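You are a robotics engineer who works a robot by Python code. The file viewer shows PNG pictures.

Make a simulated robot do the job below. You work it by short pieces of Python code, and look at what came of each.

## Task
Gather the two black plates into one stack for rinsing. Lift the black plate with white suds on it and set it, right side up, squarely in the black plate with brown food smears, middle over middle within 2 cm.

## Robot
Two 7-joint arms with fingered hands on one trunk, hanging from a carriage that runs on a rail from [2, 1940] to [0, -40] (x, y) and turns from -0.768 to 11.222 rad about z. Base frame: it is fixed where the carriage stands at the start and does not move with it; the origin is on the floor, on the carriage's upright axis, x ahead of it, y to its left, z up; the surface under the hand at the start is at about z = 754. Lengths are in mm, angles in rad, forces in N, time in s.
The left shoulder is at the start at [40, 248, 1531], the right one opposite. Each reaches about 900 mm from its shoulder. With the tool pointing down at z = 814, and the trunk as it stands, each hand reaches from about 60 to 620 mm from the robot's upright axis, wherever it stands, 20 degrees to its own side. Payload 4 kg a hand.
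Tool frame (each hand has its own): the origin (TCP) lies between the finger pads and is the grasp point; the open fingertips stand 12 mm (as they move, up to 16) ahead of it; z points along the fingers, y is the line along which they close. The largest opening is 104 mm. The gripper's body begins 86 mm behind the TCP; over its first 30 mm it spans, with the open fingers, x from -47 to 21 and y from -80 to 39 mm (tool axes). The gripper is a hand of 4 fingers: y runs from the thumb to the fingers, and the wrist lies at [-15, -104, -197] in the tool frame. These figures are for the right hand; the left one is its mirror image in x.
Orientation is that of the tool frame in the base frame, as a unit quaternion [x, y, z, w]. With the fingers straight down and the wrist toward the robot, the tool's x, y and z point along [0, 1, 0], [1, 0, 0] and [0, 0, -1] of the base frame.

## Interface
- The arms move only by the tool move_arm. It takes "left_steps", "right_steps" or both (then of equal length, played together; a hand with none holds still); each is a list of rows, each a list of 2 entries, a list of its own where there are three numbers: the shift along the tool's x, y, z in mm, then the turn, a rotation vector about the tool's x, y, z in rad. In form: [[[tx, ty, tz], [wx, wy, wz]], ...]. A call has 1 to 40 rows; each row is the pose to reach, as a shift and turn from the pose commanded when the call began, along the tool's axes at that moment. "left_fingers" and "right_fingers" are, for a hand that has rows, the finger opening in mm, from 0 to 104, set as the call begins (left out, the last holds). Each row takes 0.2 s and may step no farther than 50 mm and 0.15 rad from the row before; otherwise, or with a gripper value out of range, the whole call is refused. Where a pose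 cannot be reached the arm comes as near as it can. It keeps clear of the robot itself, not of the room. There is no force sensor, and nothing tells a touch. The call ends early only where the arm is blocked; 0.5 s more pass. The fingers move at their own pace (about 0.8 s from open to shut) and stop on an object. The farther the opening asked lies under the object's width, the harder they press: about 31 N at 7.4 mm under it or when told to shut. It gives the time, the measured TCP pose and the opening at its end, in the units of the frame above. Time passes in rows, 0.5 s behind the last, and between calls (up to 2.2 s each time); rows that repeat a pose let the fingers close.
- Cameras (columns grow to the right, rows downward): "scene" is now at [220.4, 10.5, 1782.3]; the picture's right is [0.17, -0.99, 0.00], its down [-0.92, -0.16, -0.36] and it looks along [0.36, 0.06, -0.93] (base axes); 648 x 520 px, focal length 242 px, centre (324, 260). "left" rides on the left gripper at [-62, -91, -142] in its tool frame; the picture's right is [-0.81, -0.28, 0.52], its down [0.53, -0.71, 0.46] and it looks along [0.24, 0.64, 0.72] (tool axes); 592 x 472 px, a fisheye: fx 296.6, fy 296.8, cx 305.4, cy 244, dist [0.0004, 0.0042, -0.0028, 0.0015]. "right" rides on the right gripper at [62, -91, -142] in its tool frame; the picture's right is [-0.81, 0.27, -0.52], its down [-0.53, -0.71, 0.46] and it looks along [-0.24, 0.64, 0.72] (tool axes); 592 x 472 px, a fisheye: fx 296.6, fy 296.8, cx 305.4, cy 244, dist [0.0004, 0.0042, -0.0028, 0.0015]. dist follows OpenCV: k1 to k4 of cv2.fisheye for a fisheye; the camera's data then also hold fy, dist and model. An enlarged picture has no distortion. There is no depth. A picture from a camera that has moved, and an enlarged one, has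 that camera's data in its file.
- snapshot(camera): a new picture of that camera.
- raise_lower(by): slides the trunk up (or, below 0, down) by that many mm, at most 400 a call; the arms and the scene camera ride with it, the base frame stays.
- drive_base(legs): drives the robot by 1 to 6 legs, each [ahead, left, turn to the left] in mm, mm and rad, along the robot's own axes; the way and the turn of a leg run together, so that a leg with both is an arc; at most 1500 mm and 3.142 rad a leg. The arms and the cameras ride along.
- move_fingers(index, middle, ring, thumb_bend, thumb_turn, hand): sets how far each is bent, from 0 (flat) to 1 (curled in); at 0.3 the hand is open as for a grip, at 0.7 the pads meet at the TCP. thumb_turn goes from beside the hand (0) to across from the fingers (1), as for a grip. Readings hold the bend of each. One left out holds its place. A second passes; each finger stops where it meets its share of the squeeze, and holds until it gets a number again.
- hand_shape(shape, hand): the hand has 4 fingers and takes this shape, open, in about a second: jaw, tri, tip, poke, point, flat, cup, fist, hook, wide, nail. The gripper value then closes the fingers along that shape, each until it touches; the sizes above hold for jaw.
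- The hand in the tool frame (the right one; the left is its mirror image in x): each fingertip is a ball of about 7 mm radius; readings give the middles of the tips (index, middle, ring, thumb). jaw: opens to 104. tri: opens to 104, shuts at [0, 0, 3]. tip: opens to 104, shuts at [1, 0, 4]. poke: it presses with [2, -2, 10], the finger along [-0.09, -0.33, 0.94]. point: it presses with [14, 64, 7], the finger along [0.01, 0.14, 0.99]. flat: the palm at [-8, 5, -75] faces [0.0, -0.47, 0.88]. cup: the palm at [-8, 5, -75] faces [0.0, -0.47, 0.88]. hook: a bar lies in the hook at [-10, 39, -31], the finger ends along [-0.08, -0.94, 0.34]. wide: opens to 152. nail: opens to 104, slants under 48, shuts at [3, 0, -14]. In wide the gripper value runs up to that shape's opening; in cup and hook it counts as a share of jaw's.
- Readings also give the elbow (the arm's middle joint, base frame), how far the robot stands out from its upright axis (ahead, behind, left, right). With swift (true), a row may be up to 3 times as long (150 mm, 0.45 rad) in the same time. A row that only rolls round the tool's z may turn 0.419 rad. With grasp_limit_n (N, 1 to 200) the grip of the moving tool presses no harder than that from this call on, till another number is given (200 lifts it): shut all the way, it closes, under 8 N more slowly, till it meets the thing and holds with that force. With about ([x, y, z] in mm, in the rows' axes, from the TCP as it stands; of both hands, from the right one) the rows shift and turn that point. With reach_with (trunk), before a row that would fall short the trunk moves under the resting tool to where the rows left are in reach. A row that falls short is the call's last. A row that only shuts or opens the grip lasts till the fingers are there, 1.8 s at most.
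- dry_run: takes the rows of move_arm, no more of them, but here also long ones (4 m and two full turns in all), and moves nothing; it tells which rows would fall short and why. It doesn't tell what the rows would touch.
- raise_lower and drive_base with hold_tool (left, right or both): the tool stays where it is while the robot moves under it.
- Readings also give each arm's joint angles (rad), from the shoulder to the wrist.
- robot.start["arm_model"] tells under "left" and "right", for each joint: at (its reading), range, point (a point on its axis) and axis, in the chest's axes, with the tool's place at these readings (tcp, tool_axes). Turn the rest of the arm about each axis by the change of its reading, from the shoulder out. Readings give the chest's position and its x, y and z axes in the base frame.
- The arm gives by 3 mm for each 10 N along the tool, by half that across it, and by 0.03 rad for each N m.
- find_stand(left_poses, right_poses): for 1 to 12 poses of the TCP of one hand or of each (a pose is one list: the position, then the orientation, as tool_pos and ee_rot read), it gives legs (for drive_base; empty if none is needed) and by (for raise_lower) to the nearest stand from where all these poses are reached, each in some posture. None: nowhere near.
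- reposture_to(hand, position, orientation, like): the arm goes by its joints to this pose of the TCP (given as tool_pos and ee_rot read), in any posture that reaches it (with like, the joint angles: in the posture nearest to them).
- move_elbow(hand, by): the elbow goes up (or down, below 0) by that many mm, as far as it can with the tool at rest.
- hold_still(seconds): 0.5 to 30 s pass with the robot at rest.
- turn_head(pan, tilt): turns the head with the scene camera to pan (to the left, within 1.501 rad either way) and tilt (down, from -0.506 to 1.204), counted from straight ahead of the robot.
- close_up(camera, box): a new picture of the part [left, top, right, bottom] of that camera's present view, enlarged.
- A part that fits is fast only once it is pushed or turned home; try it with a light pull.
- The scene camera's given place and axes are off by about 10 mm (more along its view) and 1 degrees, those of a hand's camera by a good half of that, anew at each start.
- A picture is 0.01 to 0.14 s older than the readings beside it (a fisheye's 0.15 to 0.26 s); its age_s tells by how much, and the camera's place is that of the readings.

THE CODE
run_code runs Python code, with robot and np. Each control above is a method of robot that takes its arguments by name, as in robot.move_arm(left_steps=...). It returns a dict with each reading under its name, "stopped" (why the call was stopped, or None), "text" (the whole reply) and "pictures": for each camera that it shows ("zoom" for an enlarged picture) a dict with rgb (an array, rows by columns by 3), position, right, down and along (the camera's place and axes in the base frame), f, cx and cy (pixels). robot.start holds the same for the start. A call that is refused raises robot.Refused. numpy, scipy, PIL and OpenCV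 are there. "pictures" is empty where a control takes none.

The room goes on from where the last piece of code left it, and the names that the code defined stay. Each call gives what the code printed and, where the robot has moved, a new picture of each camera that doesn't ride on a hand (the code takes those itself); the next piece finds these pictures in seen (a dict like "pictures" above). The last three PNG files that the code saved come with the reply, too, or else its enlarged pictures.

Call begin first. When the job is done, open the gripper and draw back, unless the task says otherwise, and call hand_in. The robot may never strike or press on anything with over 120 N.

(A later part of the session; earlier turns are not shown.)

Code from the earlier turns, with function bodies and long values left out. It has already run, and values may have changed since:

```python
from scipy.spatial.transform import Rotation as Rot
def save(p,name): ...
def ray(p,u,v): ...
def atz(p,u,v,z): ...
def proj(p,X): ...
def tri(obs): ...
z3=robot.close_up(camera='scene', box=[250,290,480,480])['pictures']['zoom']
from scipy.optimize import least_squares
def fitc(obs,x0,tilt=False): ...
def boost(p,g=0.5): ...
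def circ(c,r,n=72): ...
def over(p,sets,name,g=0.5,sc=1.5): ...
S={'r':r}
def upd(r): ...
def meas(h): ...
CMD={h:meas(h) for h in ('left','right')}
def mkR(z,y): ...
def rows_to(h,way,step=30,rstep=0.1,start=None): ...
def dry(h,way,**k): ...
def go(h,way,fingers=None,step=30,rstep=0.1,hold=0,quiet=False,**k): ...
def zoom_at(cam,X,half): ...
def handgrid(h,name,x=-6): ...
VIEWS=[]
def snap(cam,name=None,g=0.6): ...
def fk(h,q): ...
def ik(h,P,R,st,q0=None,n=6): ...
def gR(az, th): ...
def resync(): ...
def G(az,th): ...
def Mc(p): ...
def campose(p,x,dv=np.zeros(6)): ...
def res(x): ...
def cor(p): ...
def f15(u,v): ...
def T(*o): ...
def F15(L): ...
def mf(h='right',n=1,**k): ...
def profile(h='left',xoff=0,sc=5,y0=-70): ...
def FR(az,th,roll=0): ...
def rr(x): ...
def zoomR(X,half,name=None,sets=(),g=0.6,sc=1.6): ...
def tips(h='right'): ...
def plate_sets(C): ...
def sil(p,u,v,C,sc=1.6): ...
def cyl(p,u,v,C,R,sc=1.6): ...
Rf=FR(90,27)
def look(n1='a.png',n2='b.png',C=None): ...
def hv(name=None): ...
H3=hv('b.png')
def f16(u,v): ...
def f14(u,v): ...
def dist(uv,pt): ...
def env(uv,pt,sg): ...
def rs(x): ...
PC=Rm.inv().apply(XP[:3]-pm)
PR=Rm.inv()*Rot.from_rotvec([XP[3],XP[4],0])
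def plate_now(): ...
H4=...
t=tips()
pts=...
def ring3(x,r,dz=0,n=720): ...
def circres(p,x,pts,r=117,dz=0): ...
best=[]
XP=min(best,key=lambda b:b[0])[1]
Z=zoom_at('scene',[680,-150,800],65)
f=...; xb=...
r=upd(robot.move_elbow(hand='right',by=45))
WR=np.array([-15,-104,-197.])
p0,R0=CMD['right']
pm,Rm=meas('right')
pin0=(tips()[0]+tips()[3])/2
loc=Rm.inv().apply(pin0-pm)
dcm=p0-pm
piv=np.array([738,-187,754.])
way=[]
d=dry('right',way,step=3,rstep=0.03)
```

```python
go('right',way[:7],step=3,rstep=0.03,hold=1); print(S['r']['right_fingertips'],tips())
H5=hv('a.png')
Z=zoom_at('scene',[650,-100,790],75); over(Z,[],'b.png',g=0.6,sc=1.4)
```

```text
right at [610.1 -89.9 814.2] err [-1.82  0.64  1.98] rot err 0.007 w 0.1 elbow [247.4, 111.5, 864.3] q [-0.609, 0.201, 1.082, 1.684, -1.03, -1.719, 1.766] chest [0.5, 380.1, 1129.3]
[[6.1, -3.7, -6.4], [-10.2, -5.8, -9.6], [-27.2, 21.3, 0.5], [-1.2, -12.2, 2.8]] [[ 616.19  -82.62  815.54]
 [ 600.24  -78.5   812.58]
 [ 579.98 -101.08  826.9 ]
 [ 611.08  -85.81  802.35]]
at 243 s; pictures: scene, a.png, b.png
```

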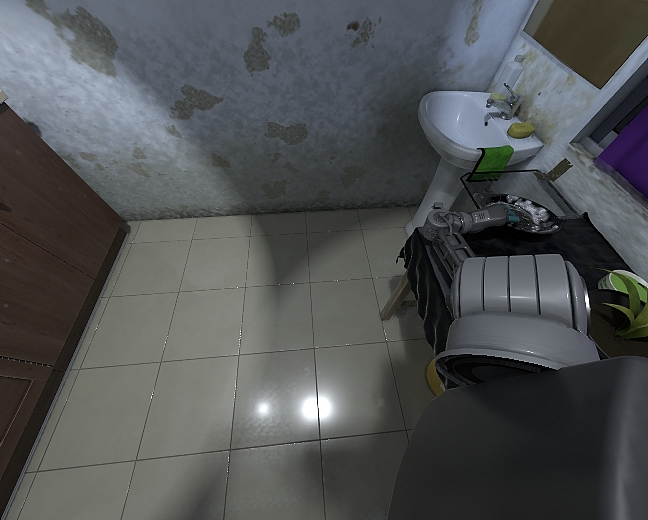

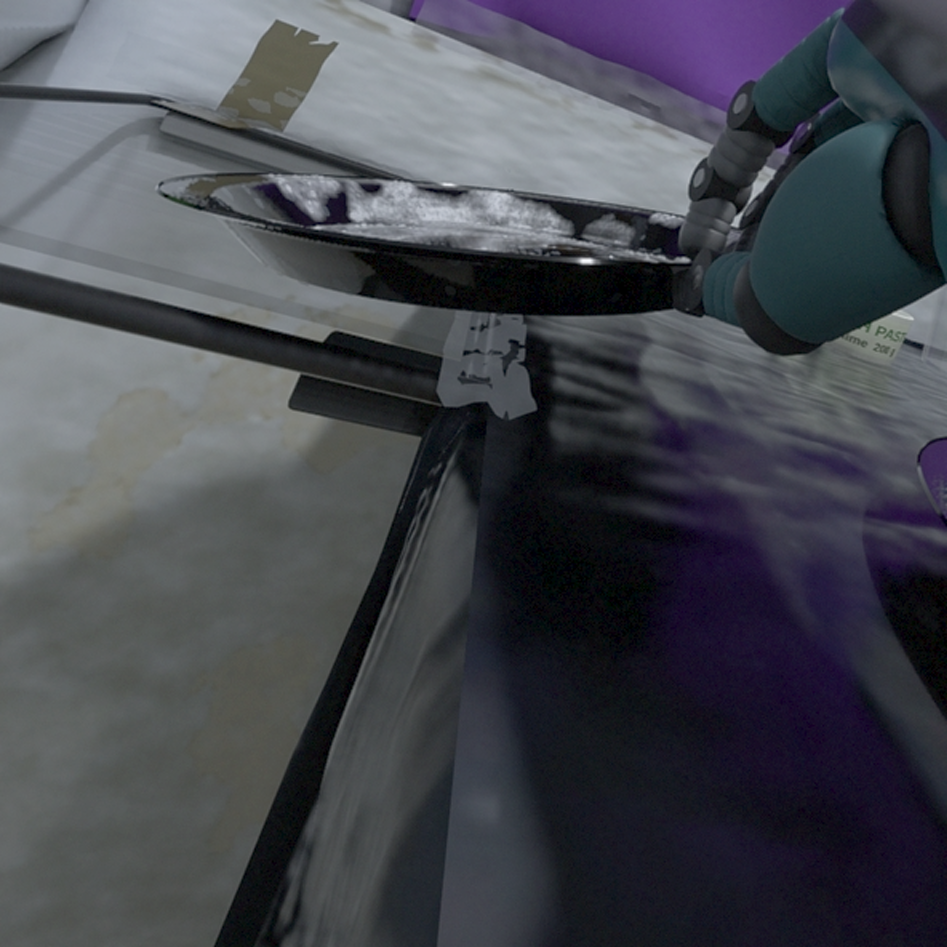

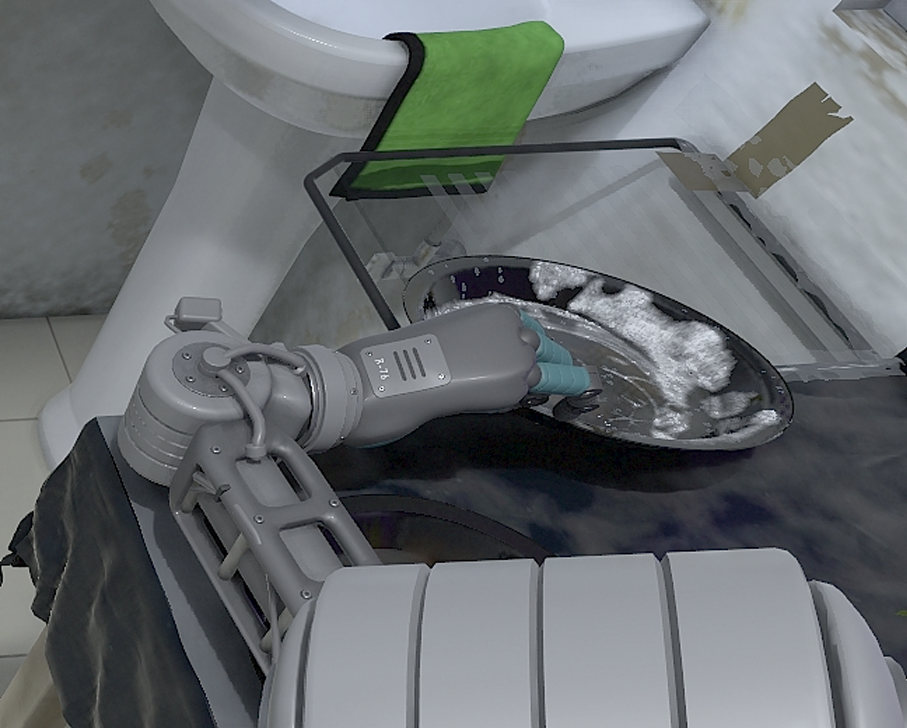

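```python
def slide(dy,hold='right',turn=0):
    hd=S['r']['robot x, y, heading'][2]
    legs=[[dy*np.sin(hd),dy*np.cos(hd),0]] if dy else []
    if turn: legs.append([0,0,turn])
    k={'hold_tool':hold} if hold else {}
    r=upd(robot.drive_base(legs=legs,**k)); print(r['robot x, y, heading'],r['right_tool_pos'],r['right_ee_rot'],r['right_elbow'],r['right_joint angles'],r['right_fingertips'],r['chest position']); return r
r=upd(robot.move_elbow(hand='right',by=45)); print(r['right_elbow'],r['right_tool_pos'])
pb,Rb=meas('right')
r=slide(150)
pa,Ra=meas('right'); print('tool moved',pa-pb,(Rb.inv()*Ra).magnitude())
H5=hv('a.png')
r=upd(robot.turn_head(pan=-1.5,tilt=1.05))
```

```text
[261.2, 60.5, 911.3] [610.0, -89.6, 813.8]
[-0.7, 527.1, 1.102] [607.5, -91.9, 814.1] [0.871, -0.051, 0.072, 0.483] [267.2, 188.2, 938.5] [-0.92, 0.367, 1.114, 1.36, -0.667, -1.543, 2.025] [[6.9, -2.8, -5.7], [-10.2, -5.8, -9.6], [-27.2, 21.3, 0.5], [-1.1, -10.9, 3.7]] [1.0, 529.1, 1128.5]
tool moved [-2.5 -2.3  0.3] 0.001995235139259999
at 252 s; pictures: scene, a.png
```

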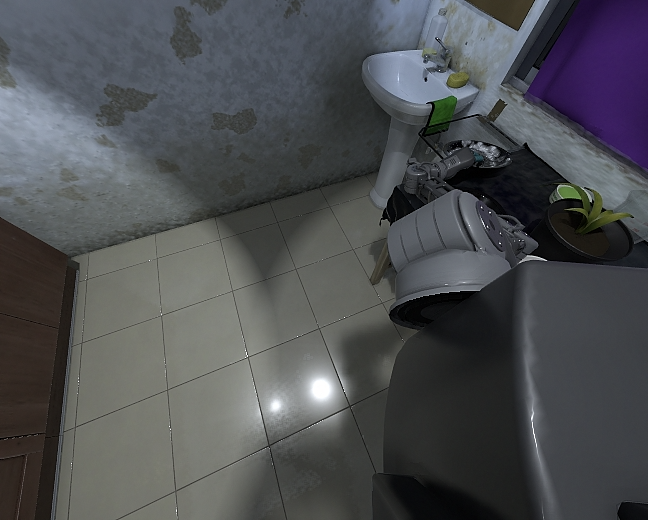

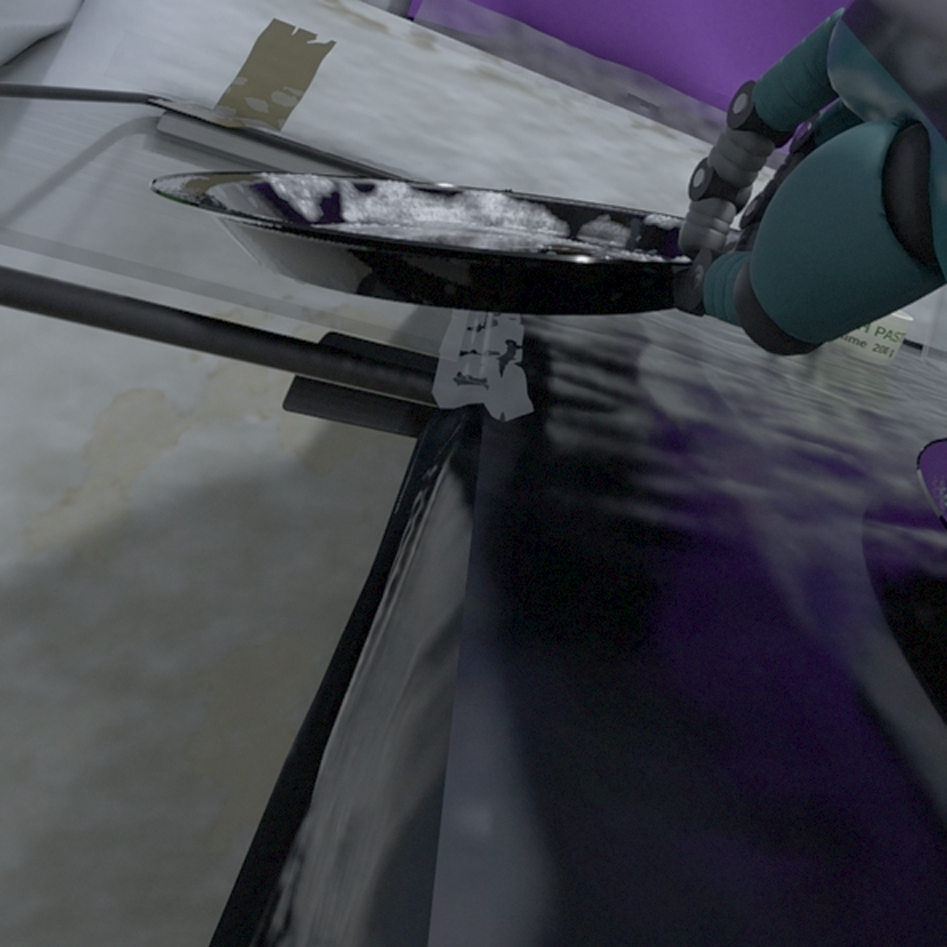

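```python
go('right',way[7:13],step=3,rstep=0.03,hold=1); print(S['r']['right_fingertips'],tips())
H5=hv('a.png')
Z=zoom_at('scene',[640,-120,780],50); over(Z,[],'b.png',g=0.6,sc=1.4)
```

```text
right at [599.  -90.3 785.7] err [-3.44  0.59  1.92] rot err 0.008 w 0.0 elbow [257.4, 208.0, 913.5] q [-0.812, 0.304, 1.199, 1.356, -0.698, -1.468, 2.11] chest [0.9, 529.0, 1128.4]
[[5.9, -2.3, -6.9], [-10.2, -5.8, -9.6], [-27.2, 21.3, 0.5], [-1.1, -10.9, 3.7]] [[ 604.25  -83.79  789.92]
 [ 589.67  -78.52  783.71]
 [ 567.12 -101.73  792.52]
 [ 601.7   -86.65  775.06]]
at 259 s; pictures: scene, a.png, b.png
```

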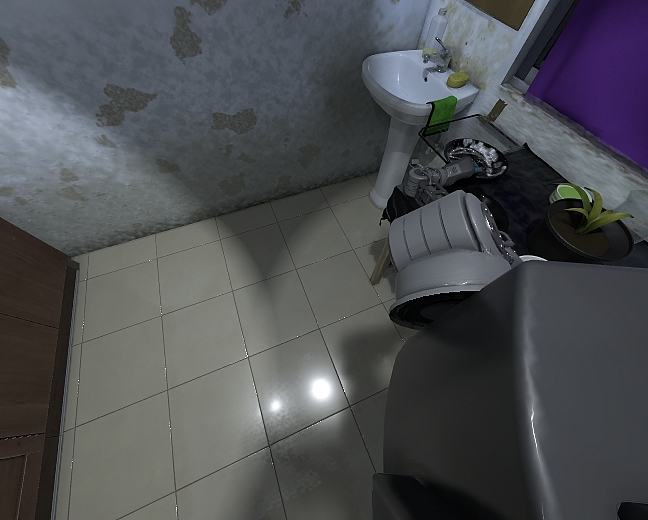

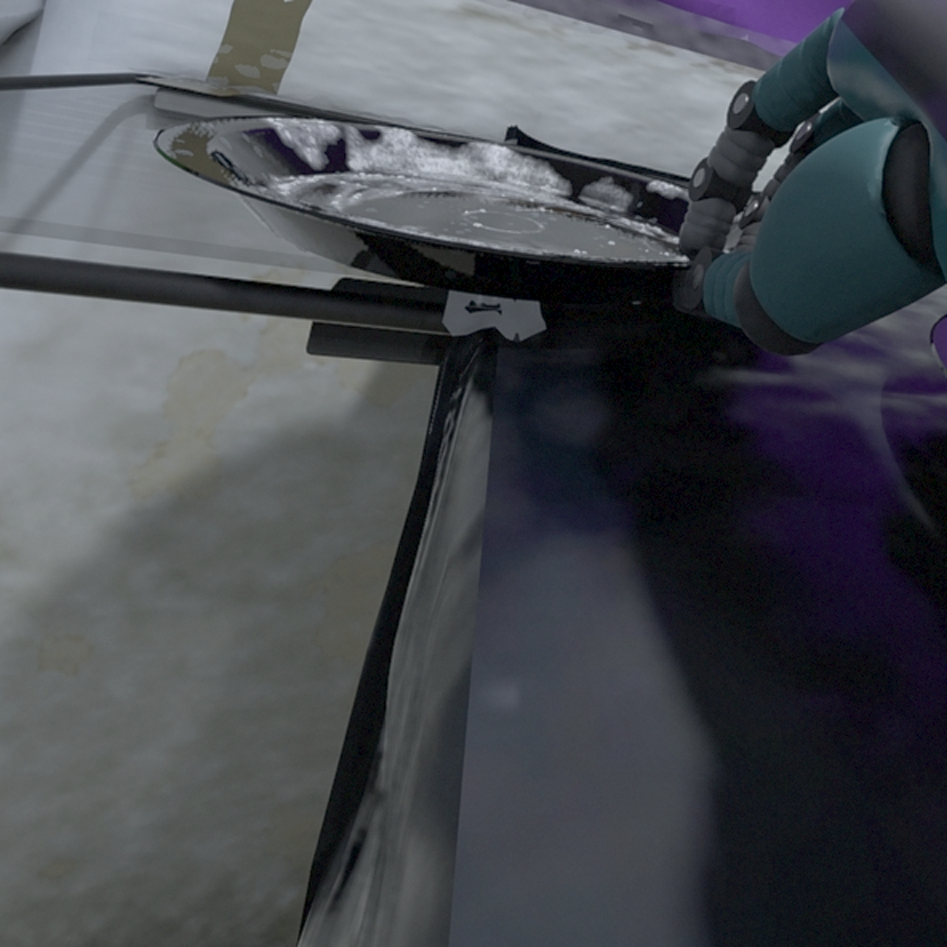

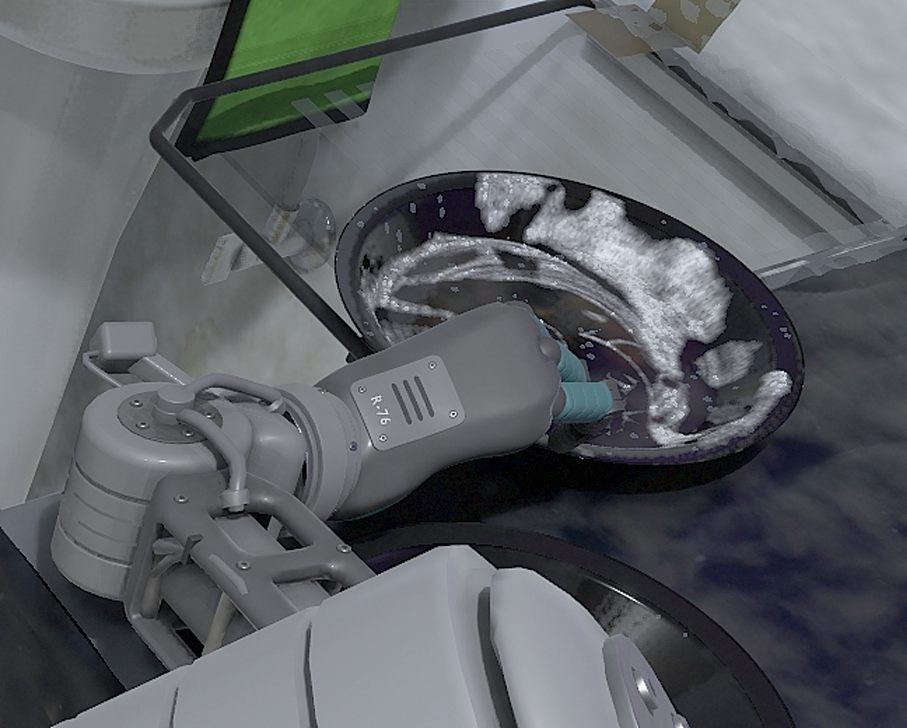

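```python
p0,R0=CMD['right']
go('right',[(p0+[0,0,-4],None)],step=2,hold=1)
mf(thumb_bend=0.63); print(tips())
mf(index=0.6,middle=0.6); print(tips())
p0,R0=CMD['right']
go('right',[(p0+[-6,22,1],None),(p0+[-6,40,25],None)],step=5,hold=1)
H5=hv('a.png')
Z=zoom_at('scene',[640,-120,780],50); over(Z,[],'b.png',g=0.6,sc=1.4)
```

```text
right at [599.4 -92.1 782.8] err [-3.04 -1.21  3.02] rot err 0.010 w 0.0 elbow [256.1, 209.5, 914.2] q [-0.808, 0.304, 1.194, 1.346, -0.702, -1.464, 2.117] chest [0.8, 529.0, 1128.4]
{'thumb_bend': 0.63} -> [0.77, 0.78, 0.6, 0.69, 1.0] [[4.5, -7.9, -8.4], [-10.5, -7.7, -12.6], [-27.2, 21.3, 0.5], [-1.1, -18.3, 4.0]]
[[ 605.37  -80.16  783.61]
 [ 590.53  -75.95  781.39]
 [ 568.1  -102.71  789.86]
 [ 604.94  -83.42  766.8 ]]
{'index': 0.6, 'middle': 0.6} -> [0.6, 0.58, 0.6, 0.65, 1.0] [[6.7, 19.9, 4.4], [-10.7, 22.3, 4.2], [-27.2, 21.3, 0.5], [-2.1, -21.0, 4.6]]
[[ 601.28 -105.89  796.36]
 [ 584.1  -106.08  792.71]
 [ 568.25 -101.49  788.88]
 [ 604.89  -80.9   763.  ]]
right at [595.  -50.9 807.2] err [-1.44 -0.01  2.42] rot err 0.010 w 25.8 elbow [236.2, 212.8, 910.7] q [-0.82, 0.251, 1.182, 1.539, -0.703, -1.581, 2.039] chest [0.3, 528.4, 1127.8]
at 270 s; pictures: scene, a.png, b.png
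```

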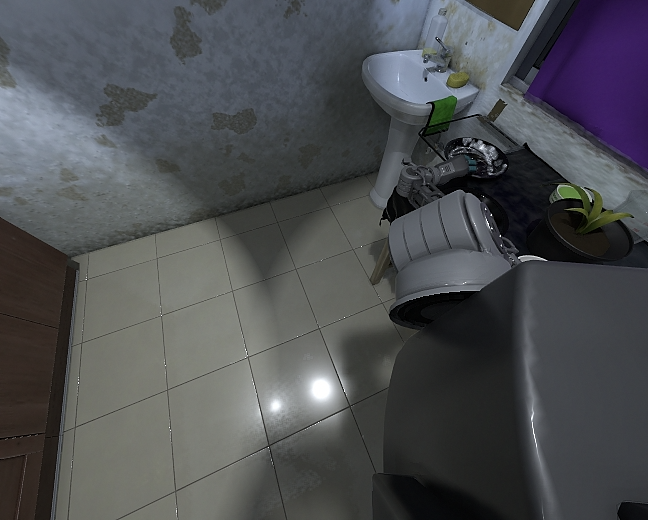

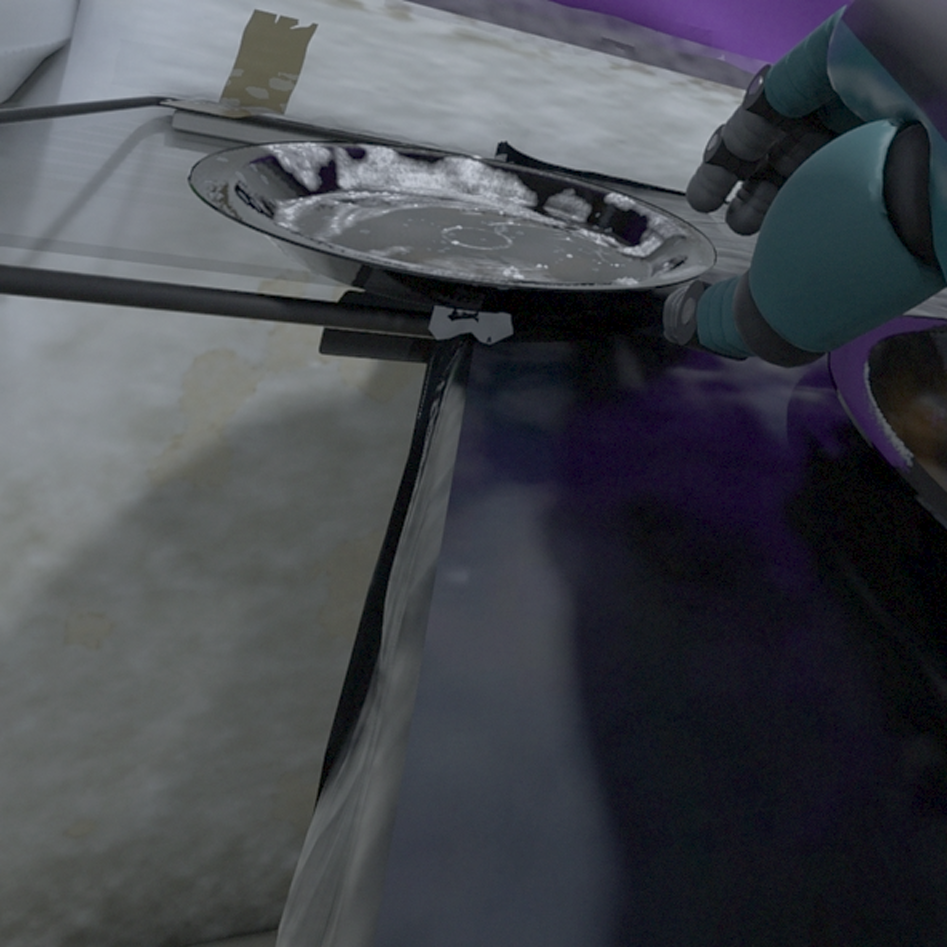

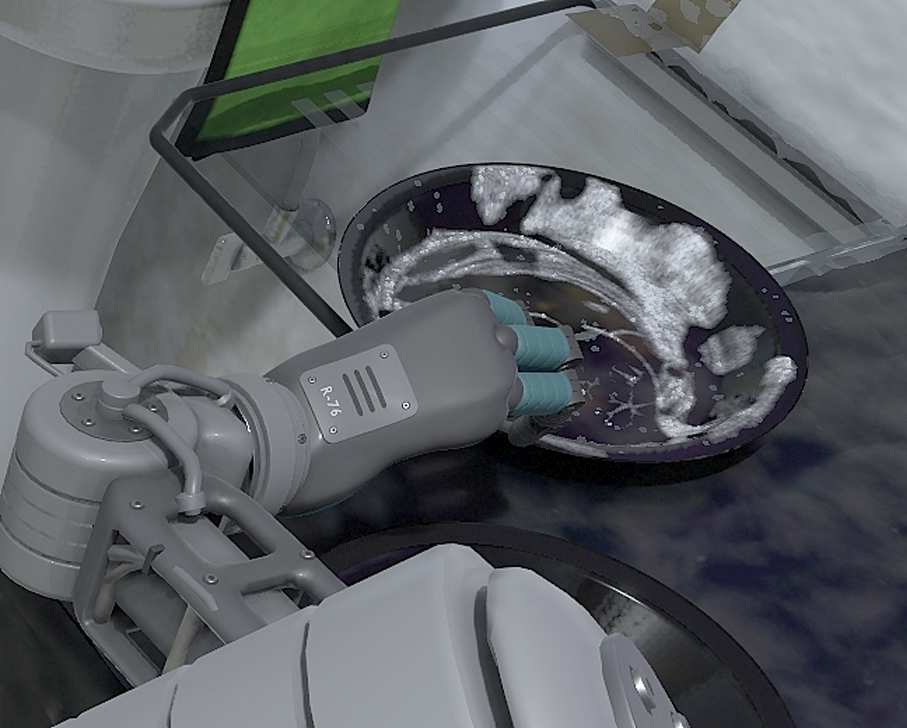

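```python
pts=[f16(*x) for x in [(189,176),(205,156),(260,143),(350,142),(450,152),(550,171),(630,193),(690,221),(717,255),(690,281),(620,292),(520,290),(420,278),(320,253),(250,225),(205,198)]]
s=least_squares(lambda x:circres(H5,x,pts),[655,-187,778,0,0],x_scale=[1,1,1,.01,.01]); print(s.x[:3],np.degrees(s.x[3:]),np.round(s.fun,1))
p0,R0=CMD['right']
go('right',[(p0+[10,10,40],None),([690,-10,850],FR(80,30,5))],step=15)
r=upd(robot.raise_lower(by=-45,hold_tool='right')); print(r['chest position'],r['right_tool_pos'],r['right_elbow'])
resync()
print(FR(90,27,8).apply([[1,0,0]]))
q=dict(robot.close_up(camera='right',box=[90,230,400,471])['pictures']['zoom']); H6=hv('a.png')
```

```text
[ 656.89 -192.29  778.15] [-0.49 -0.13] [ 0.6  0.6 -0.1 -0.8 -0.9 -0.5  0.9  1.  -0.5 -0.2 -0.1  0.3  1.3  0.4
 -1.1 -1.1]
right at [686.5  -9.5 850.2] err [-3.5  0.5  0.2] rot err 0.010 w 25.8 elbow [362.5, 235.1, 917.4] q [-0.637, 0.616, 1.087, 1.19, -0.829, -1.773, 1.747] chest [-0.1, 527.2, 1128.9]
[0.3, 528.7, 1085.1] [686.6, -9.9, 850.5] [358.5, 222.4, 888.8]
[[ 0.99 -0.    0.14]]
at 276 s; pictures: scene, a.png
```

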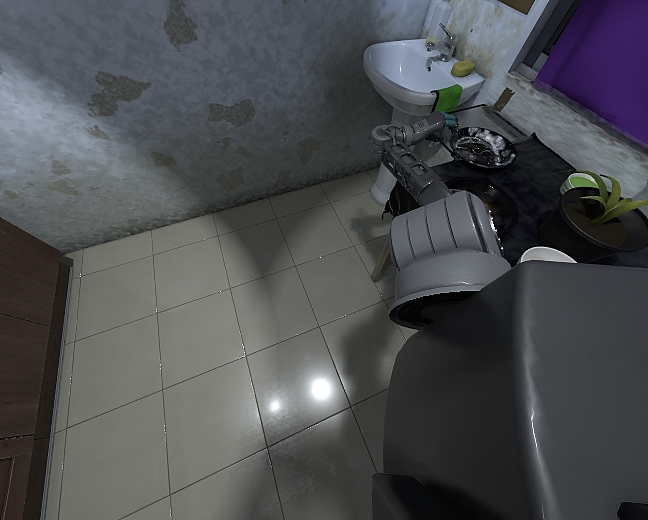

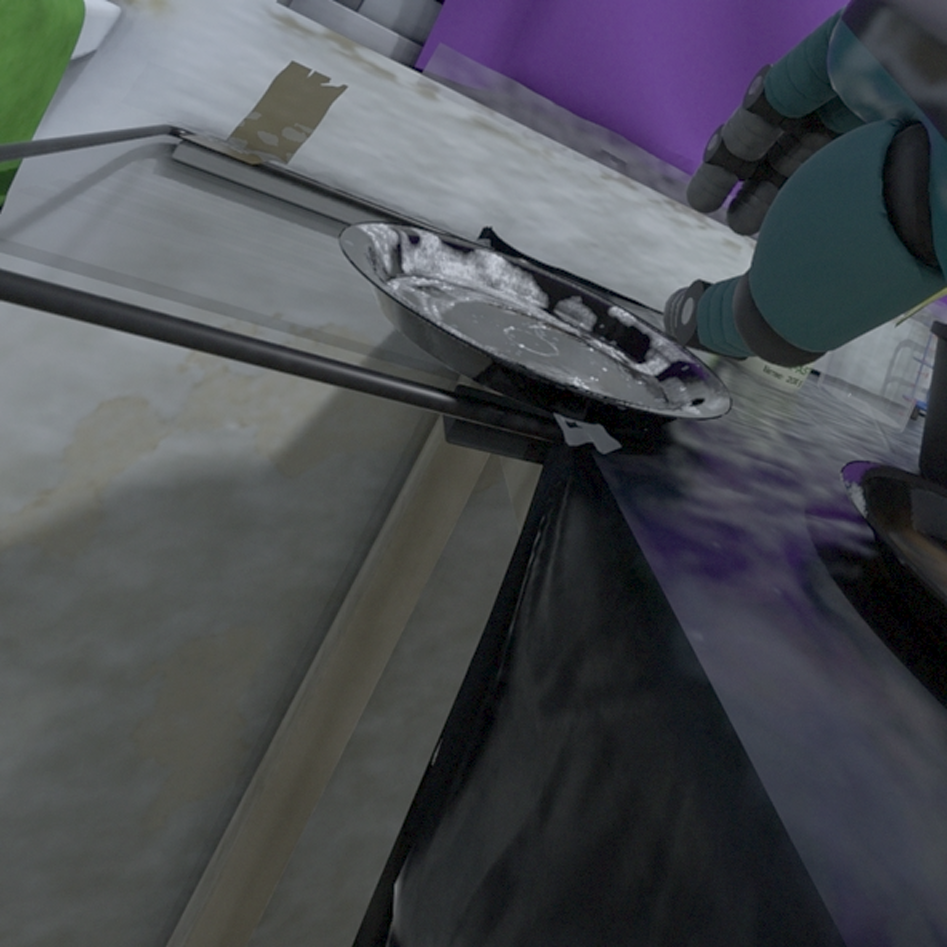

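```python
pts6=[f16(*x) for x in [(339,238),(350,225),(400,224),(480,245),(560,275),(640,318),(700,361),(731,403),(715,418),(660,416),(590,397),(500,361),(420,318),(365,277)]]
s=least_squares(lambda x:circres(H6,x,pts6),[655,-187,778,0,0],x_scale=[1,1,1,.01,.01]); print(s.x[:3],np.degrees(s.x[3:]),np.round(s.fun,1))
s=least_squares(lambda x:circres(H6,x,pts6)+circres(H5,x,pts),[655,-187,778,0,0],x_scale=[1,1,1,.01,.01]); print(s.x[:3],np.degrees(s.x[3:]))
C2=s.x[:3].copy(); C2[2]=778
r=mf(thumb_bend=0.58)
r=mf(index=0.775,middle=0.765,ring=0.745)
def rel(P,R,C=None,T=None,az=None):
    C=C2 if C is None else C
    W=np.array(P)+R.apply(np.array(T if T is not None else S['r']['right_fingertips'])); d=W-C
    a=np.radians(AZ); return np.c_[np.hypot(d[:,0],d[:,1]),W[:,2]-754,d[:,0]*np.sin(a)-d[:,1]*np.cos(a)].round(1)
AZ=74
def gpose(roll,th=27,rt=109,ht=10.5,tt=3):
    R=FR(AZ,th,roll); a=np.radians(AZ); e=np.array([np.cos(a),np.sin(a),0]); tg=np.array([np.sin(a),-np.cos(a),0])
    X=np.array([C2[0],C2[1],754+ht])+e*rt+tg*tt
    return X-R.apply(S['r']['right_fingertips'][3]),R
for roll in (0,5,8,10):
    P,R=gpose(roll); print(roll,P,(P+R.apply(WR)).round());print(rel(P,R))
```

```text
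[ 657.73 -192.95  776.16] [-0.15 -0.02] [ 0.  -0.  -0.  -0.3  0.7 -0.  -0.4  0.2 -0.1 -0.  -0.2  0.1  0.2 -0.1]
[ 657.35 -193.66  777.06] [-0.41 -0.06]
{'thumb_bend': 0.58} -> [0.6, 0.6, 0.6, 0.58, 1.0] [[6.7, 19.9, 4.4], [-11.0, 19.4, 4.3], [-27.2, 21.3, 0.5], [-1.0, -24.7, 2.9]]
{'index': 0.775, 'middle': 0.765, 'ring': 0.745} -> [0.77, 0.76, 0.74, 0.58, 1.0] [[5.2, -8.3, -8.3], [-9.3, -4.4, -6.9], [-27.3, -1.0, -7.4], [-1.0, -24.7, 2.9]]
0 [688.86 -98.28 787.82] [736. 120. 785.]
[[111.9  30.2   9.2]
 [108.6  33.   -5.3]
 [109.9  36.3 -23.3]
 [109.   10.5   3. ]]
5 [686.91 -97.72 787.82] [734. 120. 783.]
[[111.8  30.7   7.5]
 [108.8  32.2  -7.2]
 [110.4  33.9 -25.4]
 [109.   10.5   3. ]]
8 [685.73 -97.38 787.74] [733. 121. 782.]
[[111.7  30.9   6.4]
 [108.8  31.7  -8.4]
 [110.7  32.4 -26.6]
 [109.   10.5   3. ]]
10 [684.96 -97.16 787.64] [733. 121. 782.]
[[111.7  31.    5.7]
 [108.9  31.3  -9.1]
 [110.9  31.3 -27.4]
 [109.   10.5   3. ]]
at 280 s; pictures: scene
```

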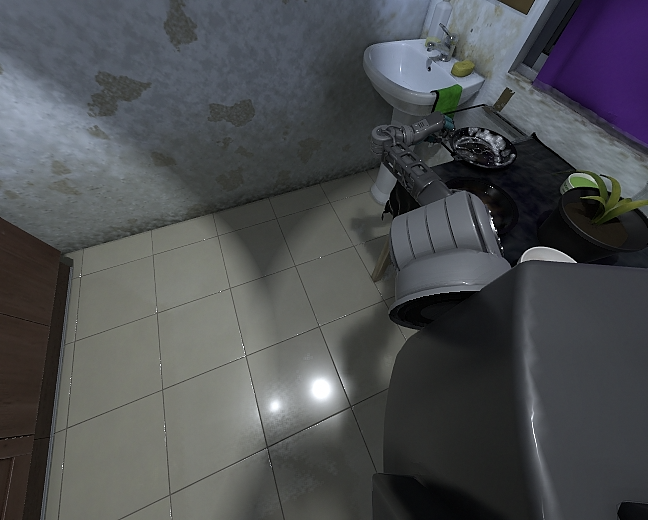

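```python
AZ=72; P,R=gpose(6,th=29,rt=108.5,tt=-2); print(P,(P+R.apply(WR)).round()); print(rel(P,R))
def scan(P,R,st):
    out=[]
    for q3 in (0.3,0.7,1.1,1.5):
        e,q,pts=ik('right',P,R,st,q0=[-0.7,0.4,q3,1.4,-0.8,-1.6,1.8],n=1); out.append((round(e),q.round(2).tolist(),pts[3].round().tolist()))
    return out
for st in [(490,1.1,1085),(520,1.1,1050),(540,1.0,1040),(520,0.9,1085),(560,0.9,1040)]:
    print(st)
    o=scan(P,R,st); print('  src',o[2])
    for az in (80,90,100):
        a=np.radians(az); Pd=np.array([444+98*np.cos(a)+10,10+98*np.sin(a),812]); o=scan(Pd,FR(az,32,6),st); print('  dst',az,o[2])
```

```text
[684.72 -98.39 787.49] [739. 118. 790.]
[[110.4  30.8   2.1]
 [108.   32.  -12.6]
 [110.4  33.3 -30.8]
 [108.5  10.5  -2. ]]
(490, 1.1, 1085)
  src (0, [-0.52, 0.78, 1.09, 0.76, -0.84, -1.7, 1.9], [417.0, 218.0, 894.0])
  dst 80 (0, [-0.57, -0.16, 1.04, 2.16, -1.31, -1.91, 1.49], [145.0, 281.0, 803.0])
  dst 90 (0, [-0.83, -0.2, 0.87, 2.29, -1.16, -1.91, 1.65], [100.0, 231.0, 853.0])
  dst 100 (0, [-1.05, -0.28, 0.75, 2.38, -1.1, -1.8, 1.82], [58.0, 208.0, 908.0])
(520, 1.1, 1050)
  src (0, [-0.61, 0.8, 1.17, 0.77, -0.81, -1.66, 1.86], [416.0, 232.0, 876.0])
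  dst 80 (0, [-0.65, -0.11, 1.11, 2.22, -1.2, -1.91, 1.43], [146.0, 282.0, 783.0])
  dst 90 (0, [-0.94, -0.17, 0.96, 2.35, -1.03, -1.91, 1.62], [99.0, 234.0, 844.0])
  dst 100 (9, [-1.05, -0.3, 0.89, 2.41, -1.03, -1.72, 1.75], [54.0, 240.0, 876.0])
(540, 1.0, 1040)
  src (0, [-0.5, 0.88, 1.05, 0.75, -0.83, -1.65, 1.84], [414.0, 232.0, 869.0])
  dst 80 (0, [-0.62, -0.03, 1.05, 2.22, -1.22, -1.9, 1.38], [149.0, 283.0, 766.0])
  dst 90 (0, [-0.89, -0.09, 0.94, 2.36, -1.06, -1.88, 1.56], [97.0, 239.0, 820.0])
  dst 100 (11, [-0.92, -0.3, 0.94, 2.41, -1.11, -1.59, 1.65], [39.0, 276.0, 833.0])
(520, 0.9, 1085)
  src (0, [-0.18, 0.88, 0.8, 0.66, -0.95, -1.68, 1.9], [419.0, 223.0, 895.0])
  dst 80 (0, [-0.5, -0.02, 0.85, 2.13, -1.36, -1.91, 1.45], [146.0, 278.0, 791.0])
  dst 90 (0, [-0.76, -0.03, 0.73, 2.26, -1.22, -1.91, 1.58], [100.0, 228.0, 833.0])
  dst 100 (0, [-1.0, -0.04, 0.63, 2.36, -1.13, -1.85, 1.76], [62.0, 189.0, 890.0])
(560, 0.9, 1040)
  src (0, [-0.27, 0.94, 0.91, 0.67, -0.94, -1.61, 1.84], [419.0, 244.0, 870.0])
  dst 80 (0, [-0.6, 0.06, 0.96, 2.19, -1.23, -1.91, 1.37], [150.0, 279.0, 764.0])
  dst 90 (0, [-0.88, 0.03, 0.87, 2.33, -1.05, -1.91, 1.55], [99.0, 231.0, 818.0])
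  dst 100 (6, [-0.86, -0.24, 0.92, 2.41, -1.13, -1.54, 1.59], [35.0, 290.0, 815.0])
at 280 s; pictures: none, as the robot has not moved
```

```python
PG,RG=P.copy(),R
mf(index=0.62,middle=0.62,ring=0.62)
r=slide(-38); resync()
a=np.radians(AZ); eG=np.array([np.cos(a),np.sin(a),0])
way=[(PG+eG*50+[0,0,30],RG),(PG+eG*28+[0,0,1],RG)]
d=dry('right',way+[(PG,RG)],step=10)
if 'every row is in reach' in d['text']:
    go('right',way,step=10,hold=2); print(rel(*meas('right')))
    H7=hv('a.png'); over(H7,plate_sets(C2)+[tips()],'a.png',g=0.6,sc=1.6)
    Z=zoom_at('scene',[680,-60,780],50); over(Z,[],'b.png',g=0.6,sc=1.4)
```

```text
{'index': 0.62, 'middle': 0.62, 'ring': 0.62} -> [0.62, 0.62, 0.62, 0.58, 1.0] [[6.5, 17.0, 3.7], [-10.8, 16.6, 4.2], [-27.6, 18.7, 0.9], [-1.0, -24.7, 2.9]]
[2.2, 492.2, 1.105] [687.5, -7.8, 850.4] [0.859, -0.097, -0.01, 0.502] [360.4, 189.9, 880.8] [-0.672, 0.611, 1.101, 1.377, -0.838, -1.885, 1.62] [[5.8, 17.9, 4.7], [-10.8, 16.6, 4.2], [-27.6, 18.7, 0.9], [-1.0, -24.7, 2.9]] [0.6, 491.5, 1085.3]
every row is in reach
right fingertips at the last pose, as now bent (base frame): [[685.0, -113.0, 802.0], [669.0, -107.0, 799.0], [654.0, -100.0, 800.0], [689.0, -91.0, 764.0]]
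right at [694.2 -73.1 789.3] err [ 0.83 -1.34  0.81] rot err 0.003 w 28.3 elbow [417.4, 229.3, 882.0] q [-0.464, 0.757, 1.094, 0.805, -0.911, -1.731, 1.864] chest [1.0, 491.8, 1084.6]
[[113.2  49.2   2.2]
 [115.2  46.6 -14.3]
 [120.3  48.2 -31.3]
 [135.6  12.3  -0.8]]
at 291 s; pictures: scene, a.png, b.png
```

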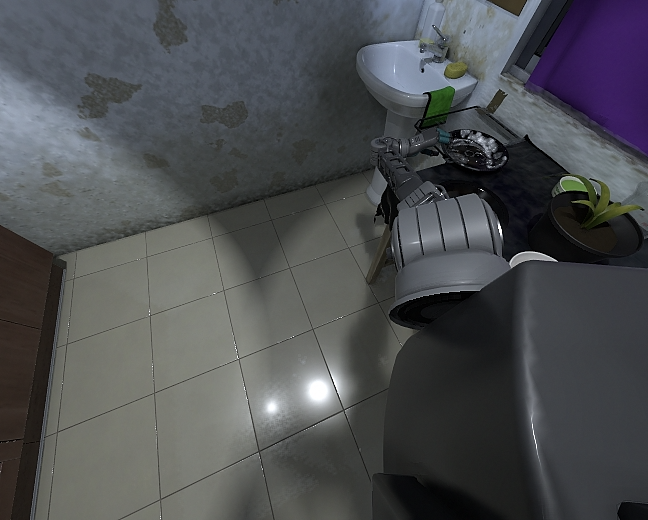

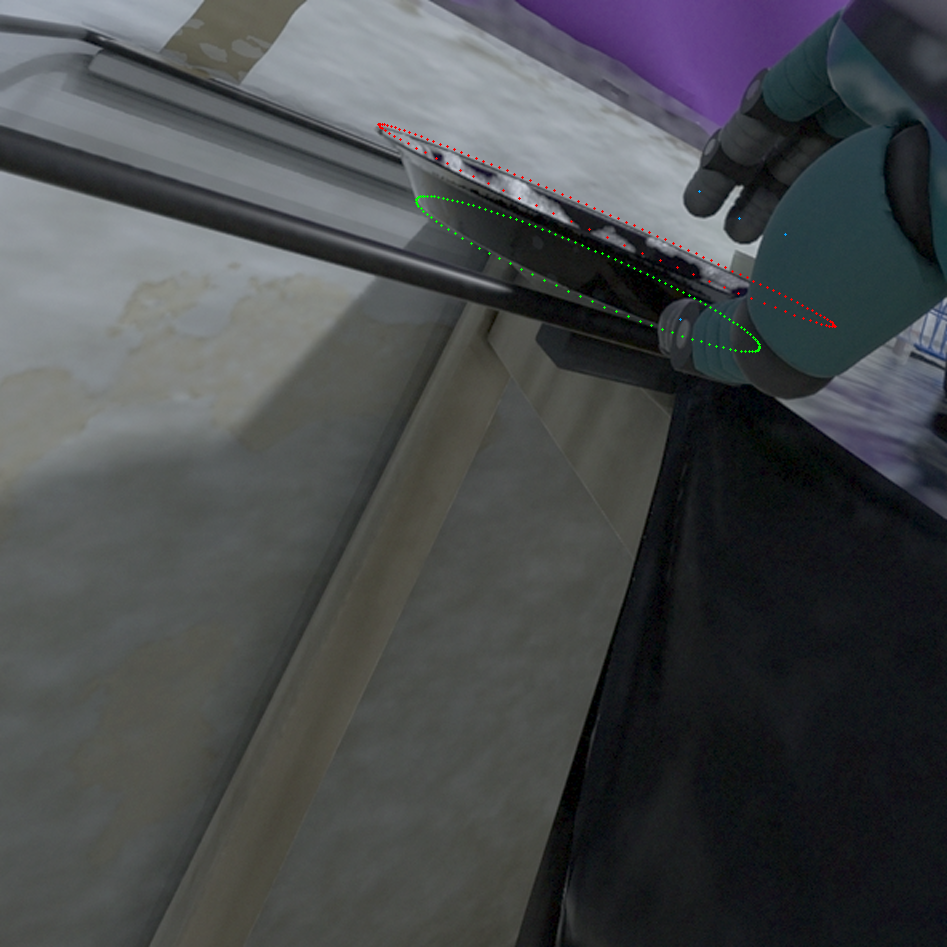

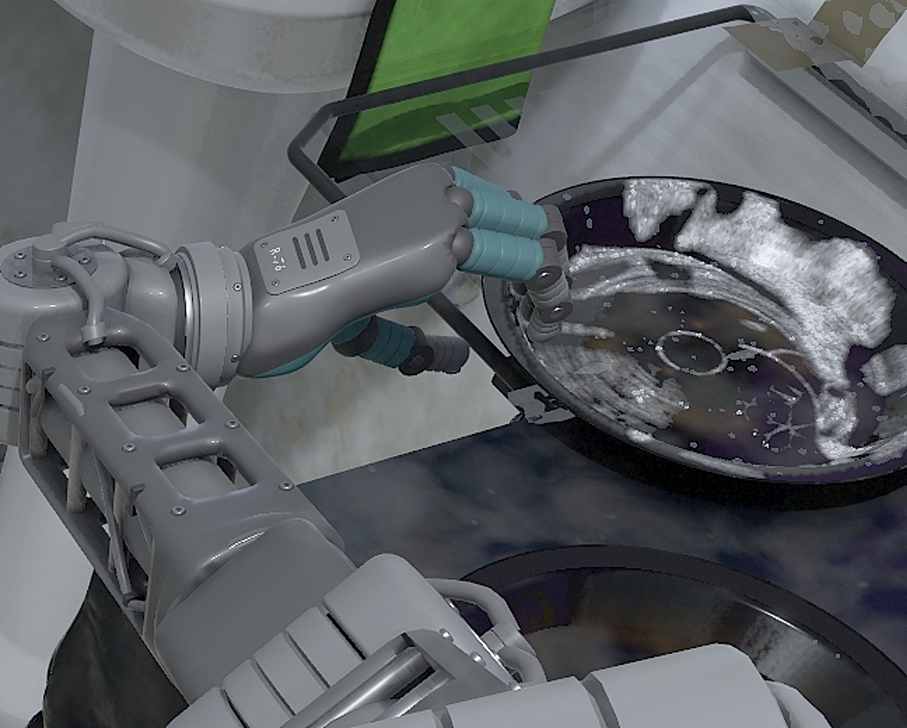

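```python
off=np.array([0,0,-2.0])
go('right',[(PG+eG*20+off,RG),(PG+off+eG*0.5,RG)],step=4,hold=2); print(rel(*meas('right')))
E,Z=look(n1='c.png')
mf(index=0.772,middle=0.764,ring=0.738); print(rel(*meas('right')))
E,Z=look()
```

```text
right at [683.7 -98.8 785.1] err [-1.18 -0.88 -0.39] rot err 0.005 w 27.3 elbow [416.6, 225.8, 888.1] q [-0.496, 0.764, 1.129, 0.749, -0.899, -1.674, 1.894] chest [1.0, 491.8, 1084.6]
[[ 85.5  45.    0.1]
 [ 88.1  42.3 -16.3]
 [ 94.5  44.  -33.3]
 [107.5   8.6  -1.9]]
{'index': 0.772, 'middle': 0.764, 'ring': 0.738} -> [0.78, 0.76, 0.73, 0.58, 1.0] [[4.9, -7.4, -9.2], [-9.8, -5.2, -8.2], [-27.2, -0.4, -4.7], [-1.4, -23.6, 3.2]]
[[109.3  32.2   1.7]
 [108.2  32.1 -13.1]
 [106.5  32.8 -30.7]
 [106.4  11.5  -2.5]]
at 301 s; pictures: scene, c.png, a.png, b.png
```

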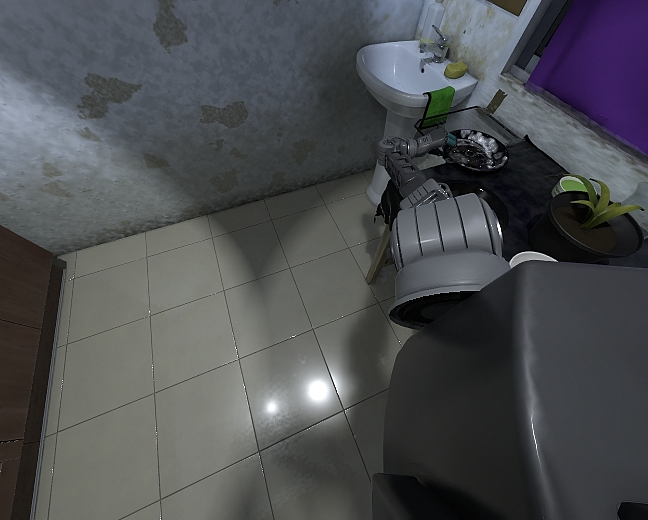

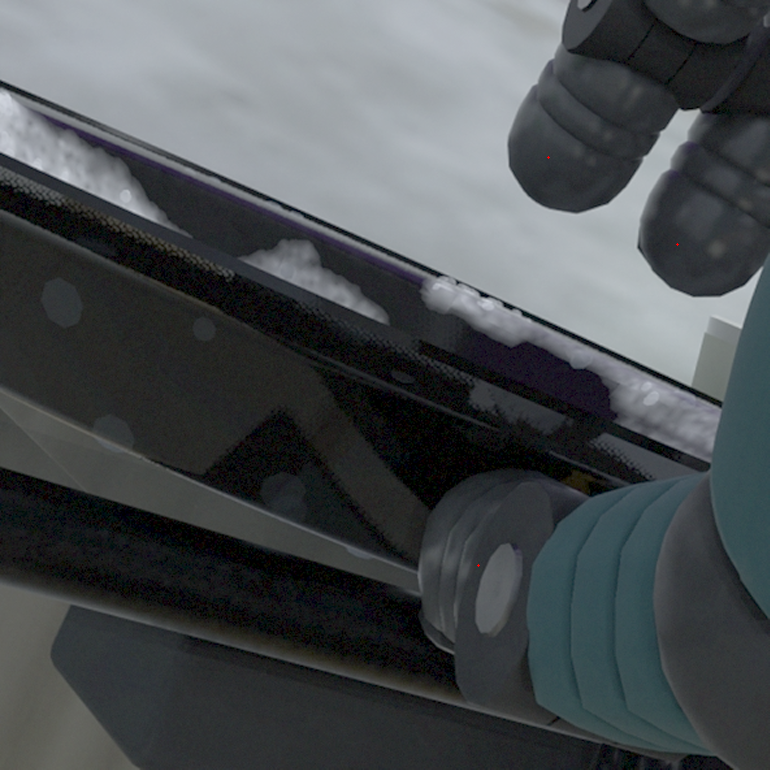

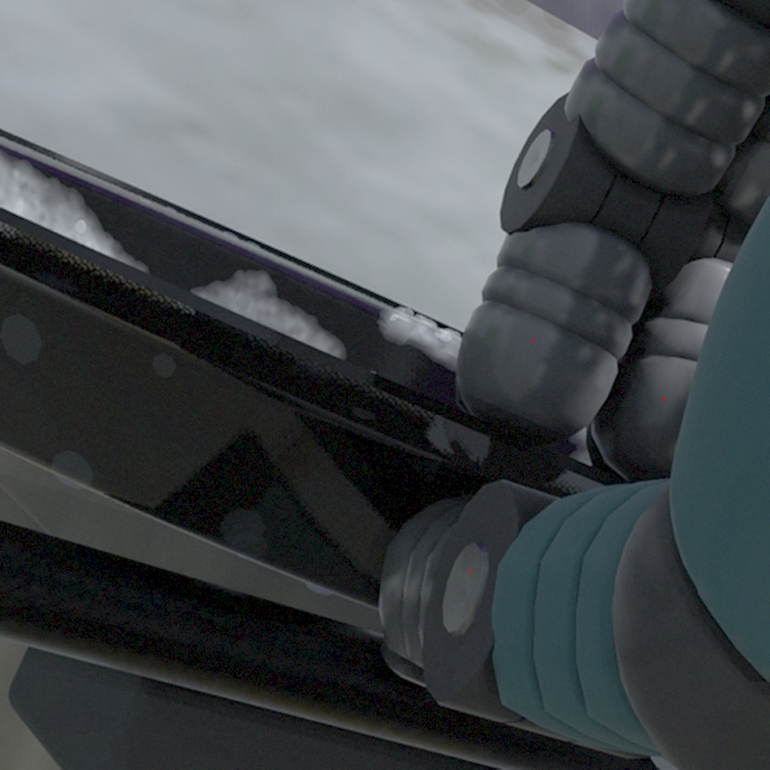

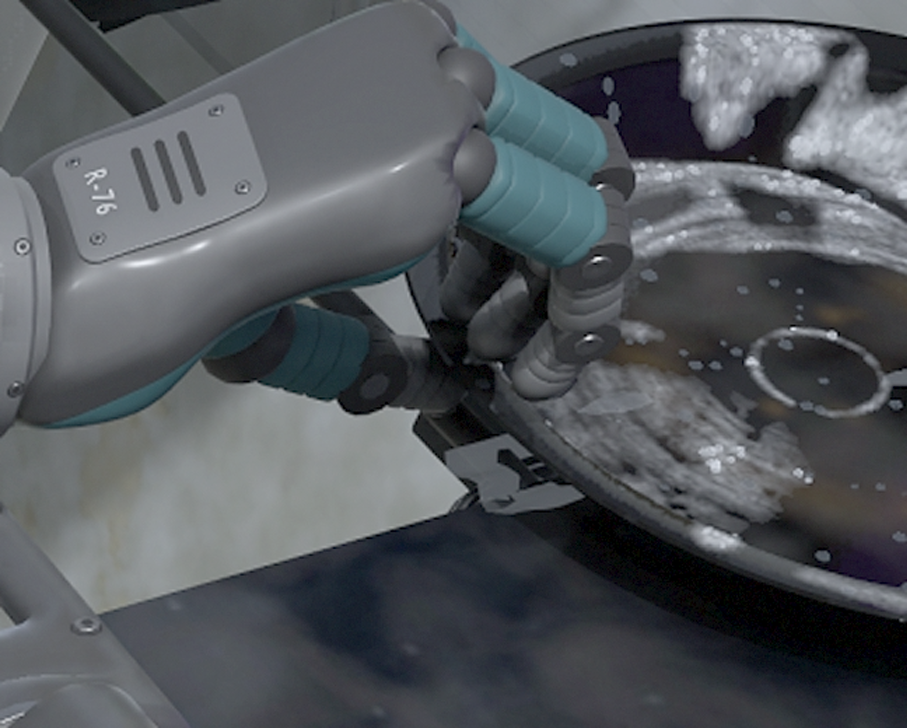

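```python
mf(index=0.778,middle=0.768,ring=0.745); print(rel(*meas('right')),S['r']['right_tool_pos'])
for tb in (0.61,0.635,0.66):
    mf(thumb_bend=tb); print(rel(*meas('right')),S['r']['right_tool_pos'])
E,Z=look()
H0=hv('c.png')
```

```text
{'index': 0.778, 'middle': 0.768, 'ring': 0.745} -> [0.77, 0.76, 0.74, 0.58, 1.0] [[5.0, -6.2, -7.8], [-9.9, -3.6, -6.8], [-27.6, -2.0, -6.5], [-0.8, -24.5, 3.1]]
[[108.   31.    1.2]
 [106.7  31.2 -13.8]
 [109.4  30.6 -31.5]
 [107.4   9.2  -2.3]] [684.0, -99.1, 786.1]
{'thumb_bend': 0.61} -> [0.78, 0.77, 0.75, 0.58, 1.0] [[4.5, -8.8, -9.8], [-10.3, -4.7, -9.9], [-25.2, -5.3, -9.4], [0.5, -24.8, 1.8]]
[[110.3  30.2   0.2]
 [109.4  32.2 -14.9]
 [112.2  29.9 -29.6]
 [107.9  10.2  -1.7]] [683.1, -99.6, 786.6]
{'thumb_bend': 0.635} -> [0.76, 0.75, 0.74, 0.62, 1.0] [[6.2, -6.9, -6.2], [-9.4, -3.6, -6.3], [-25.7, -2.5, -7.3], [1.5, -20.9, 2.7]]
[[107.8  30.2   2.4]
 [107.   31.5 -13.4]
 [110.6  31.3 -29.7]
 [106.8  13.3  -0.5]] [684.1, -98.3, 786.6]
{'thumb_bend': 0.66} -> [0.77, 0.77, 0.73, 0.58, 1.0] [[5.4, -9.3, -8.4], [-10.2, -6.9, -8.4], [-26.7, -0.9, -4.0], [0.0, -21.3, 0.7]]
[[109.1  29.7   2.5]
 [108.7  30.2 -13.3]
 [105.5  31.6 -30. ]
 [106.9  14.3  -1.4]] [684.2, -100.2, 787.2]
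at 312 s; pictures: scene, a.png, b.png, c.png
```

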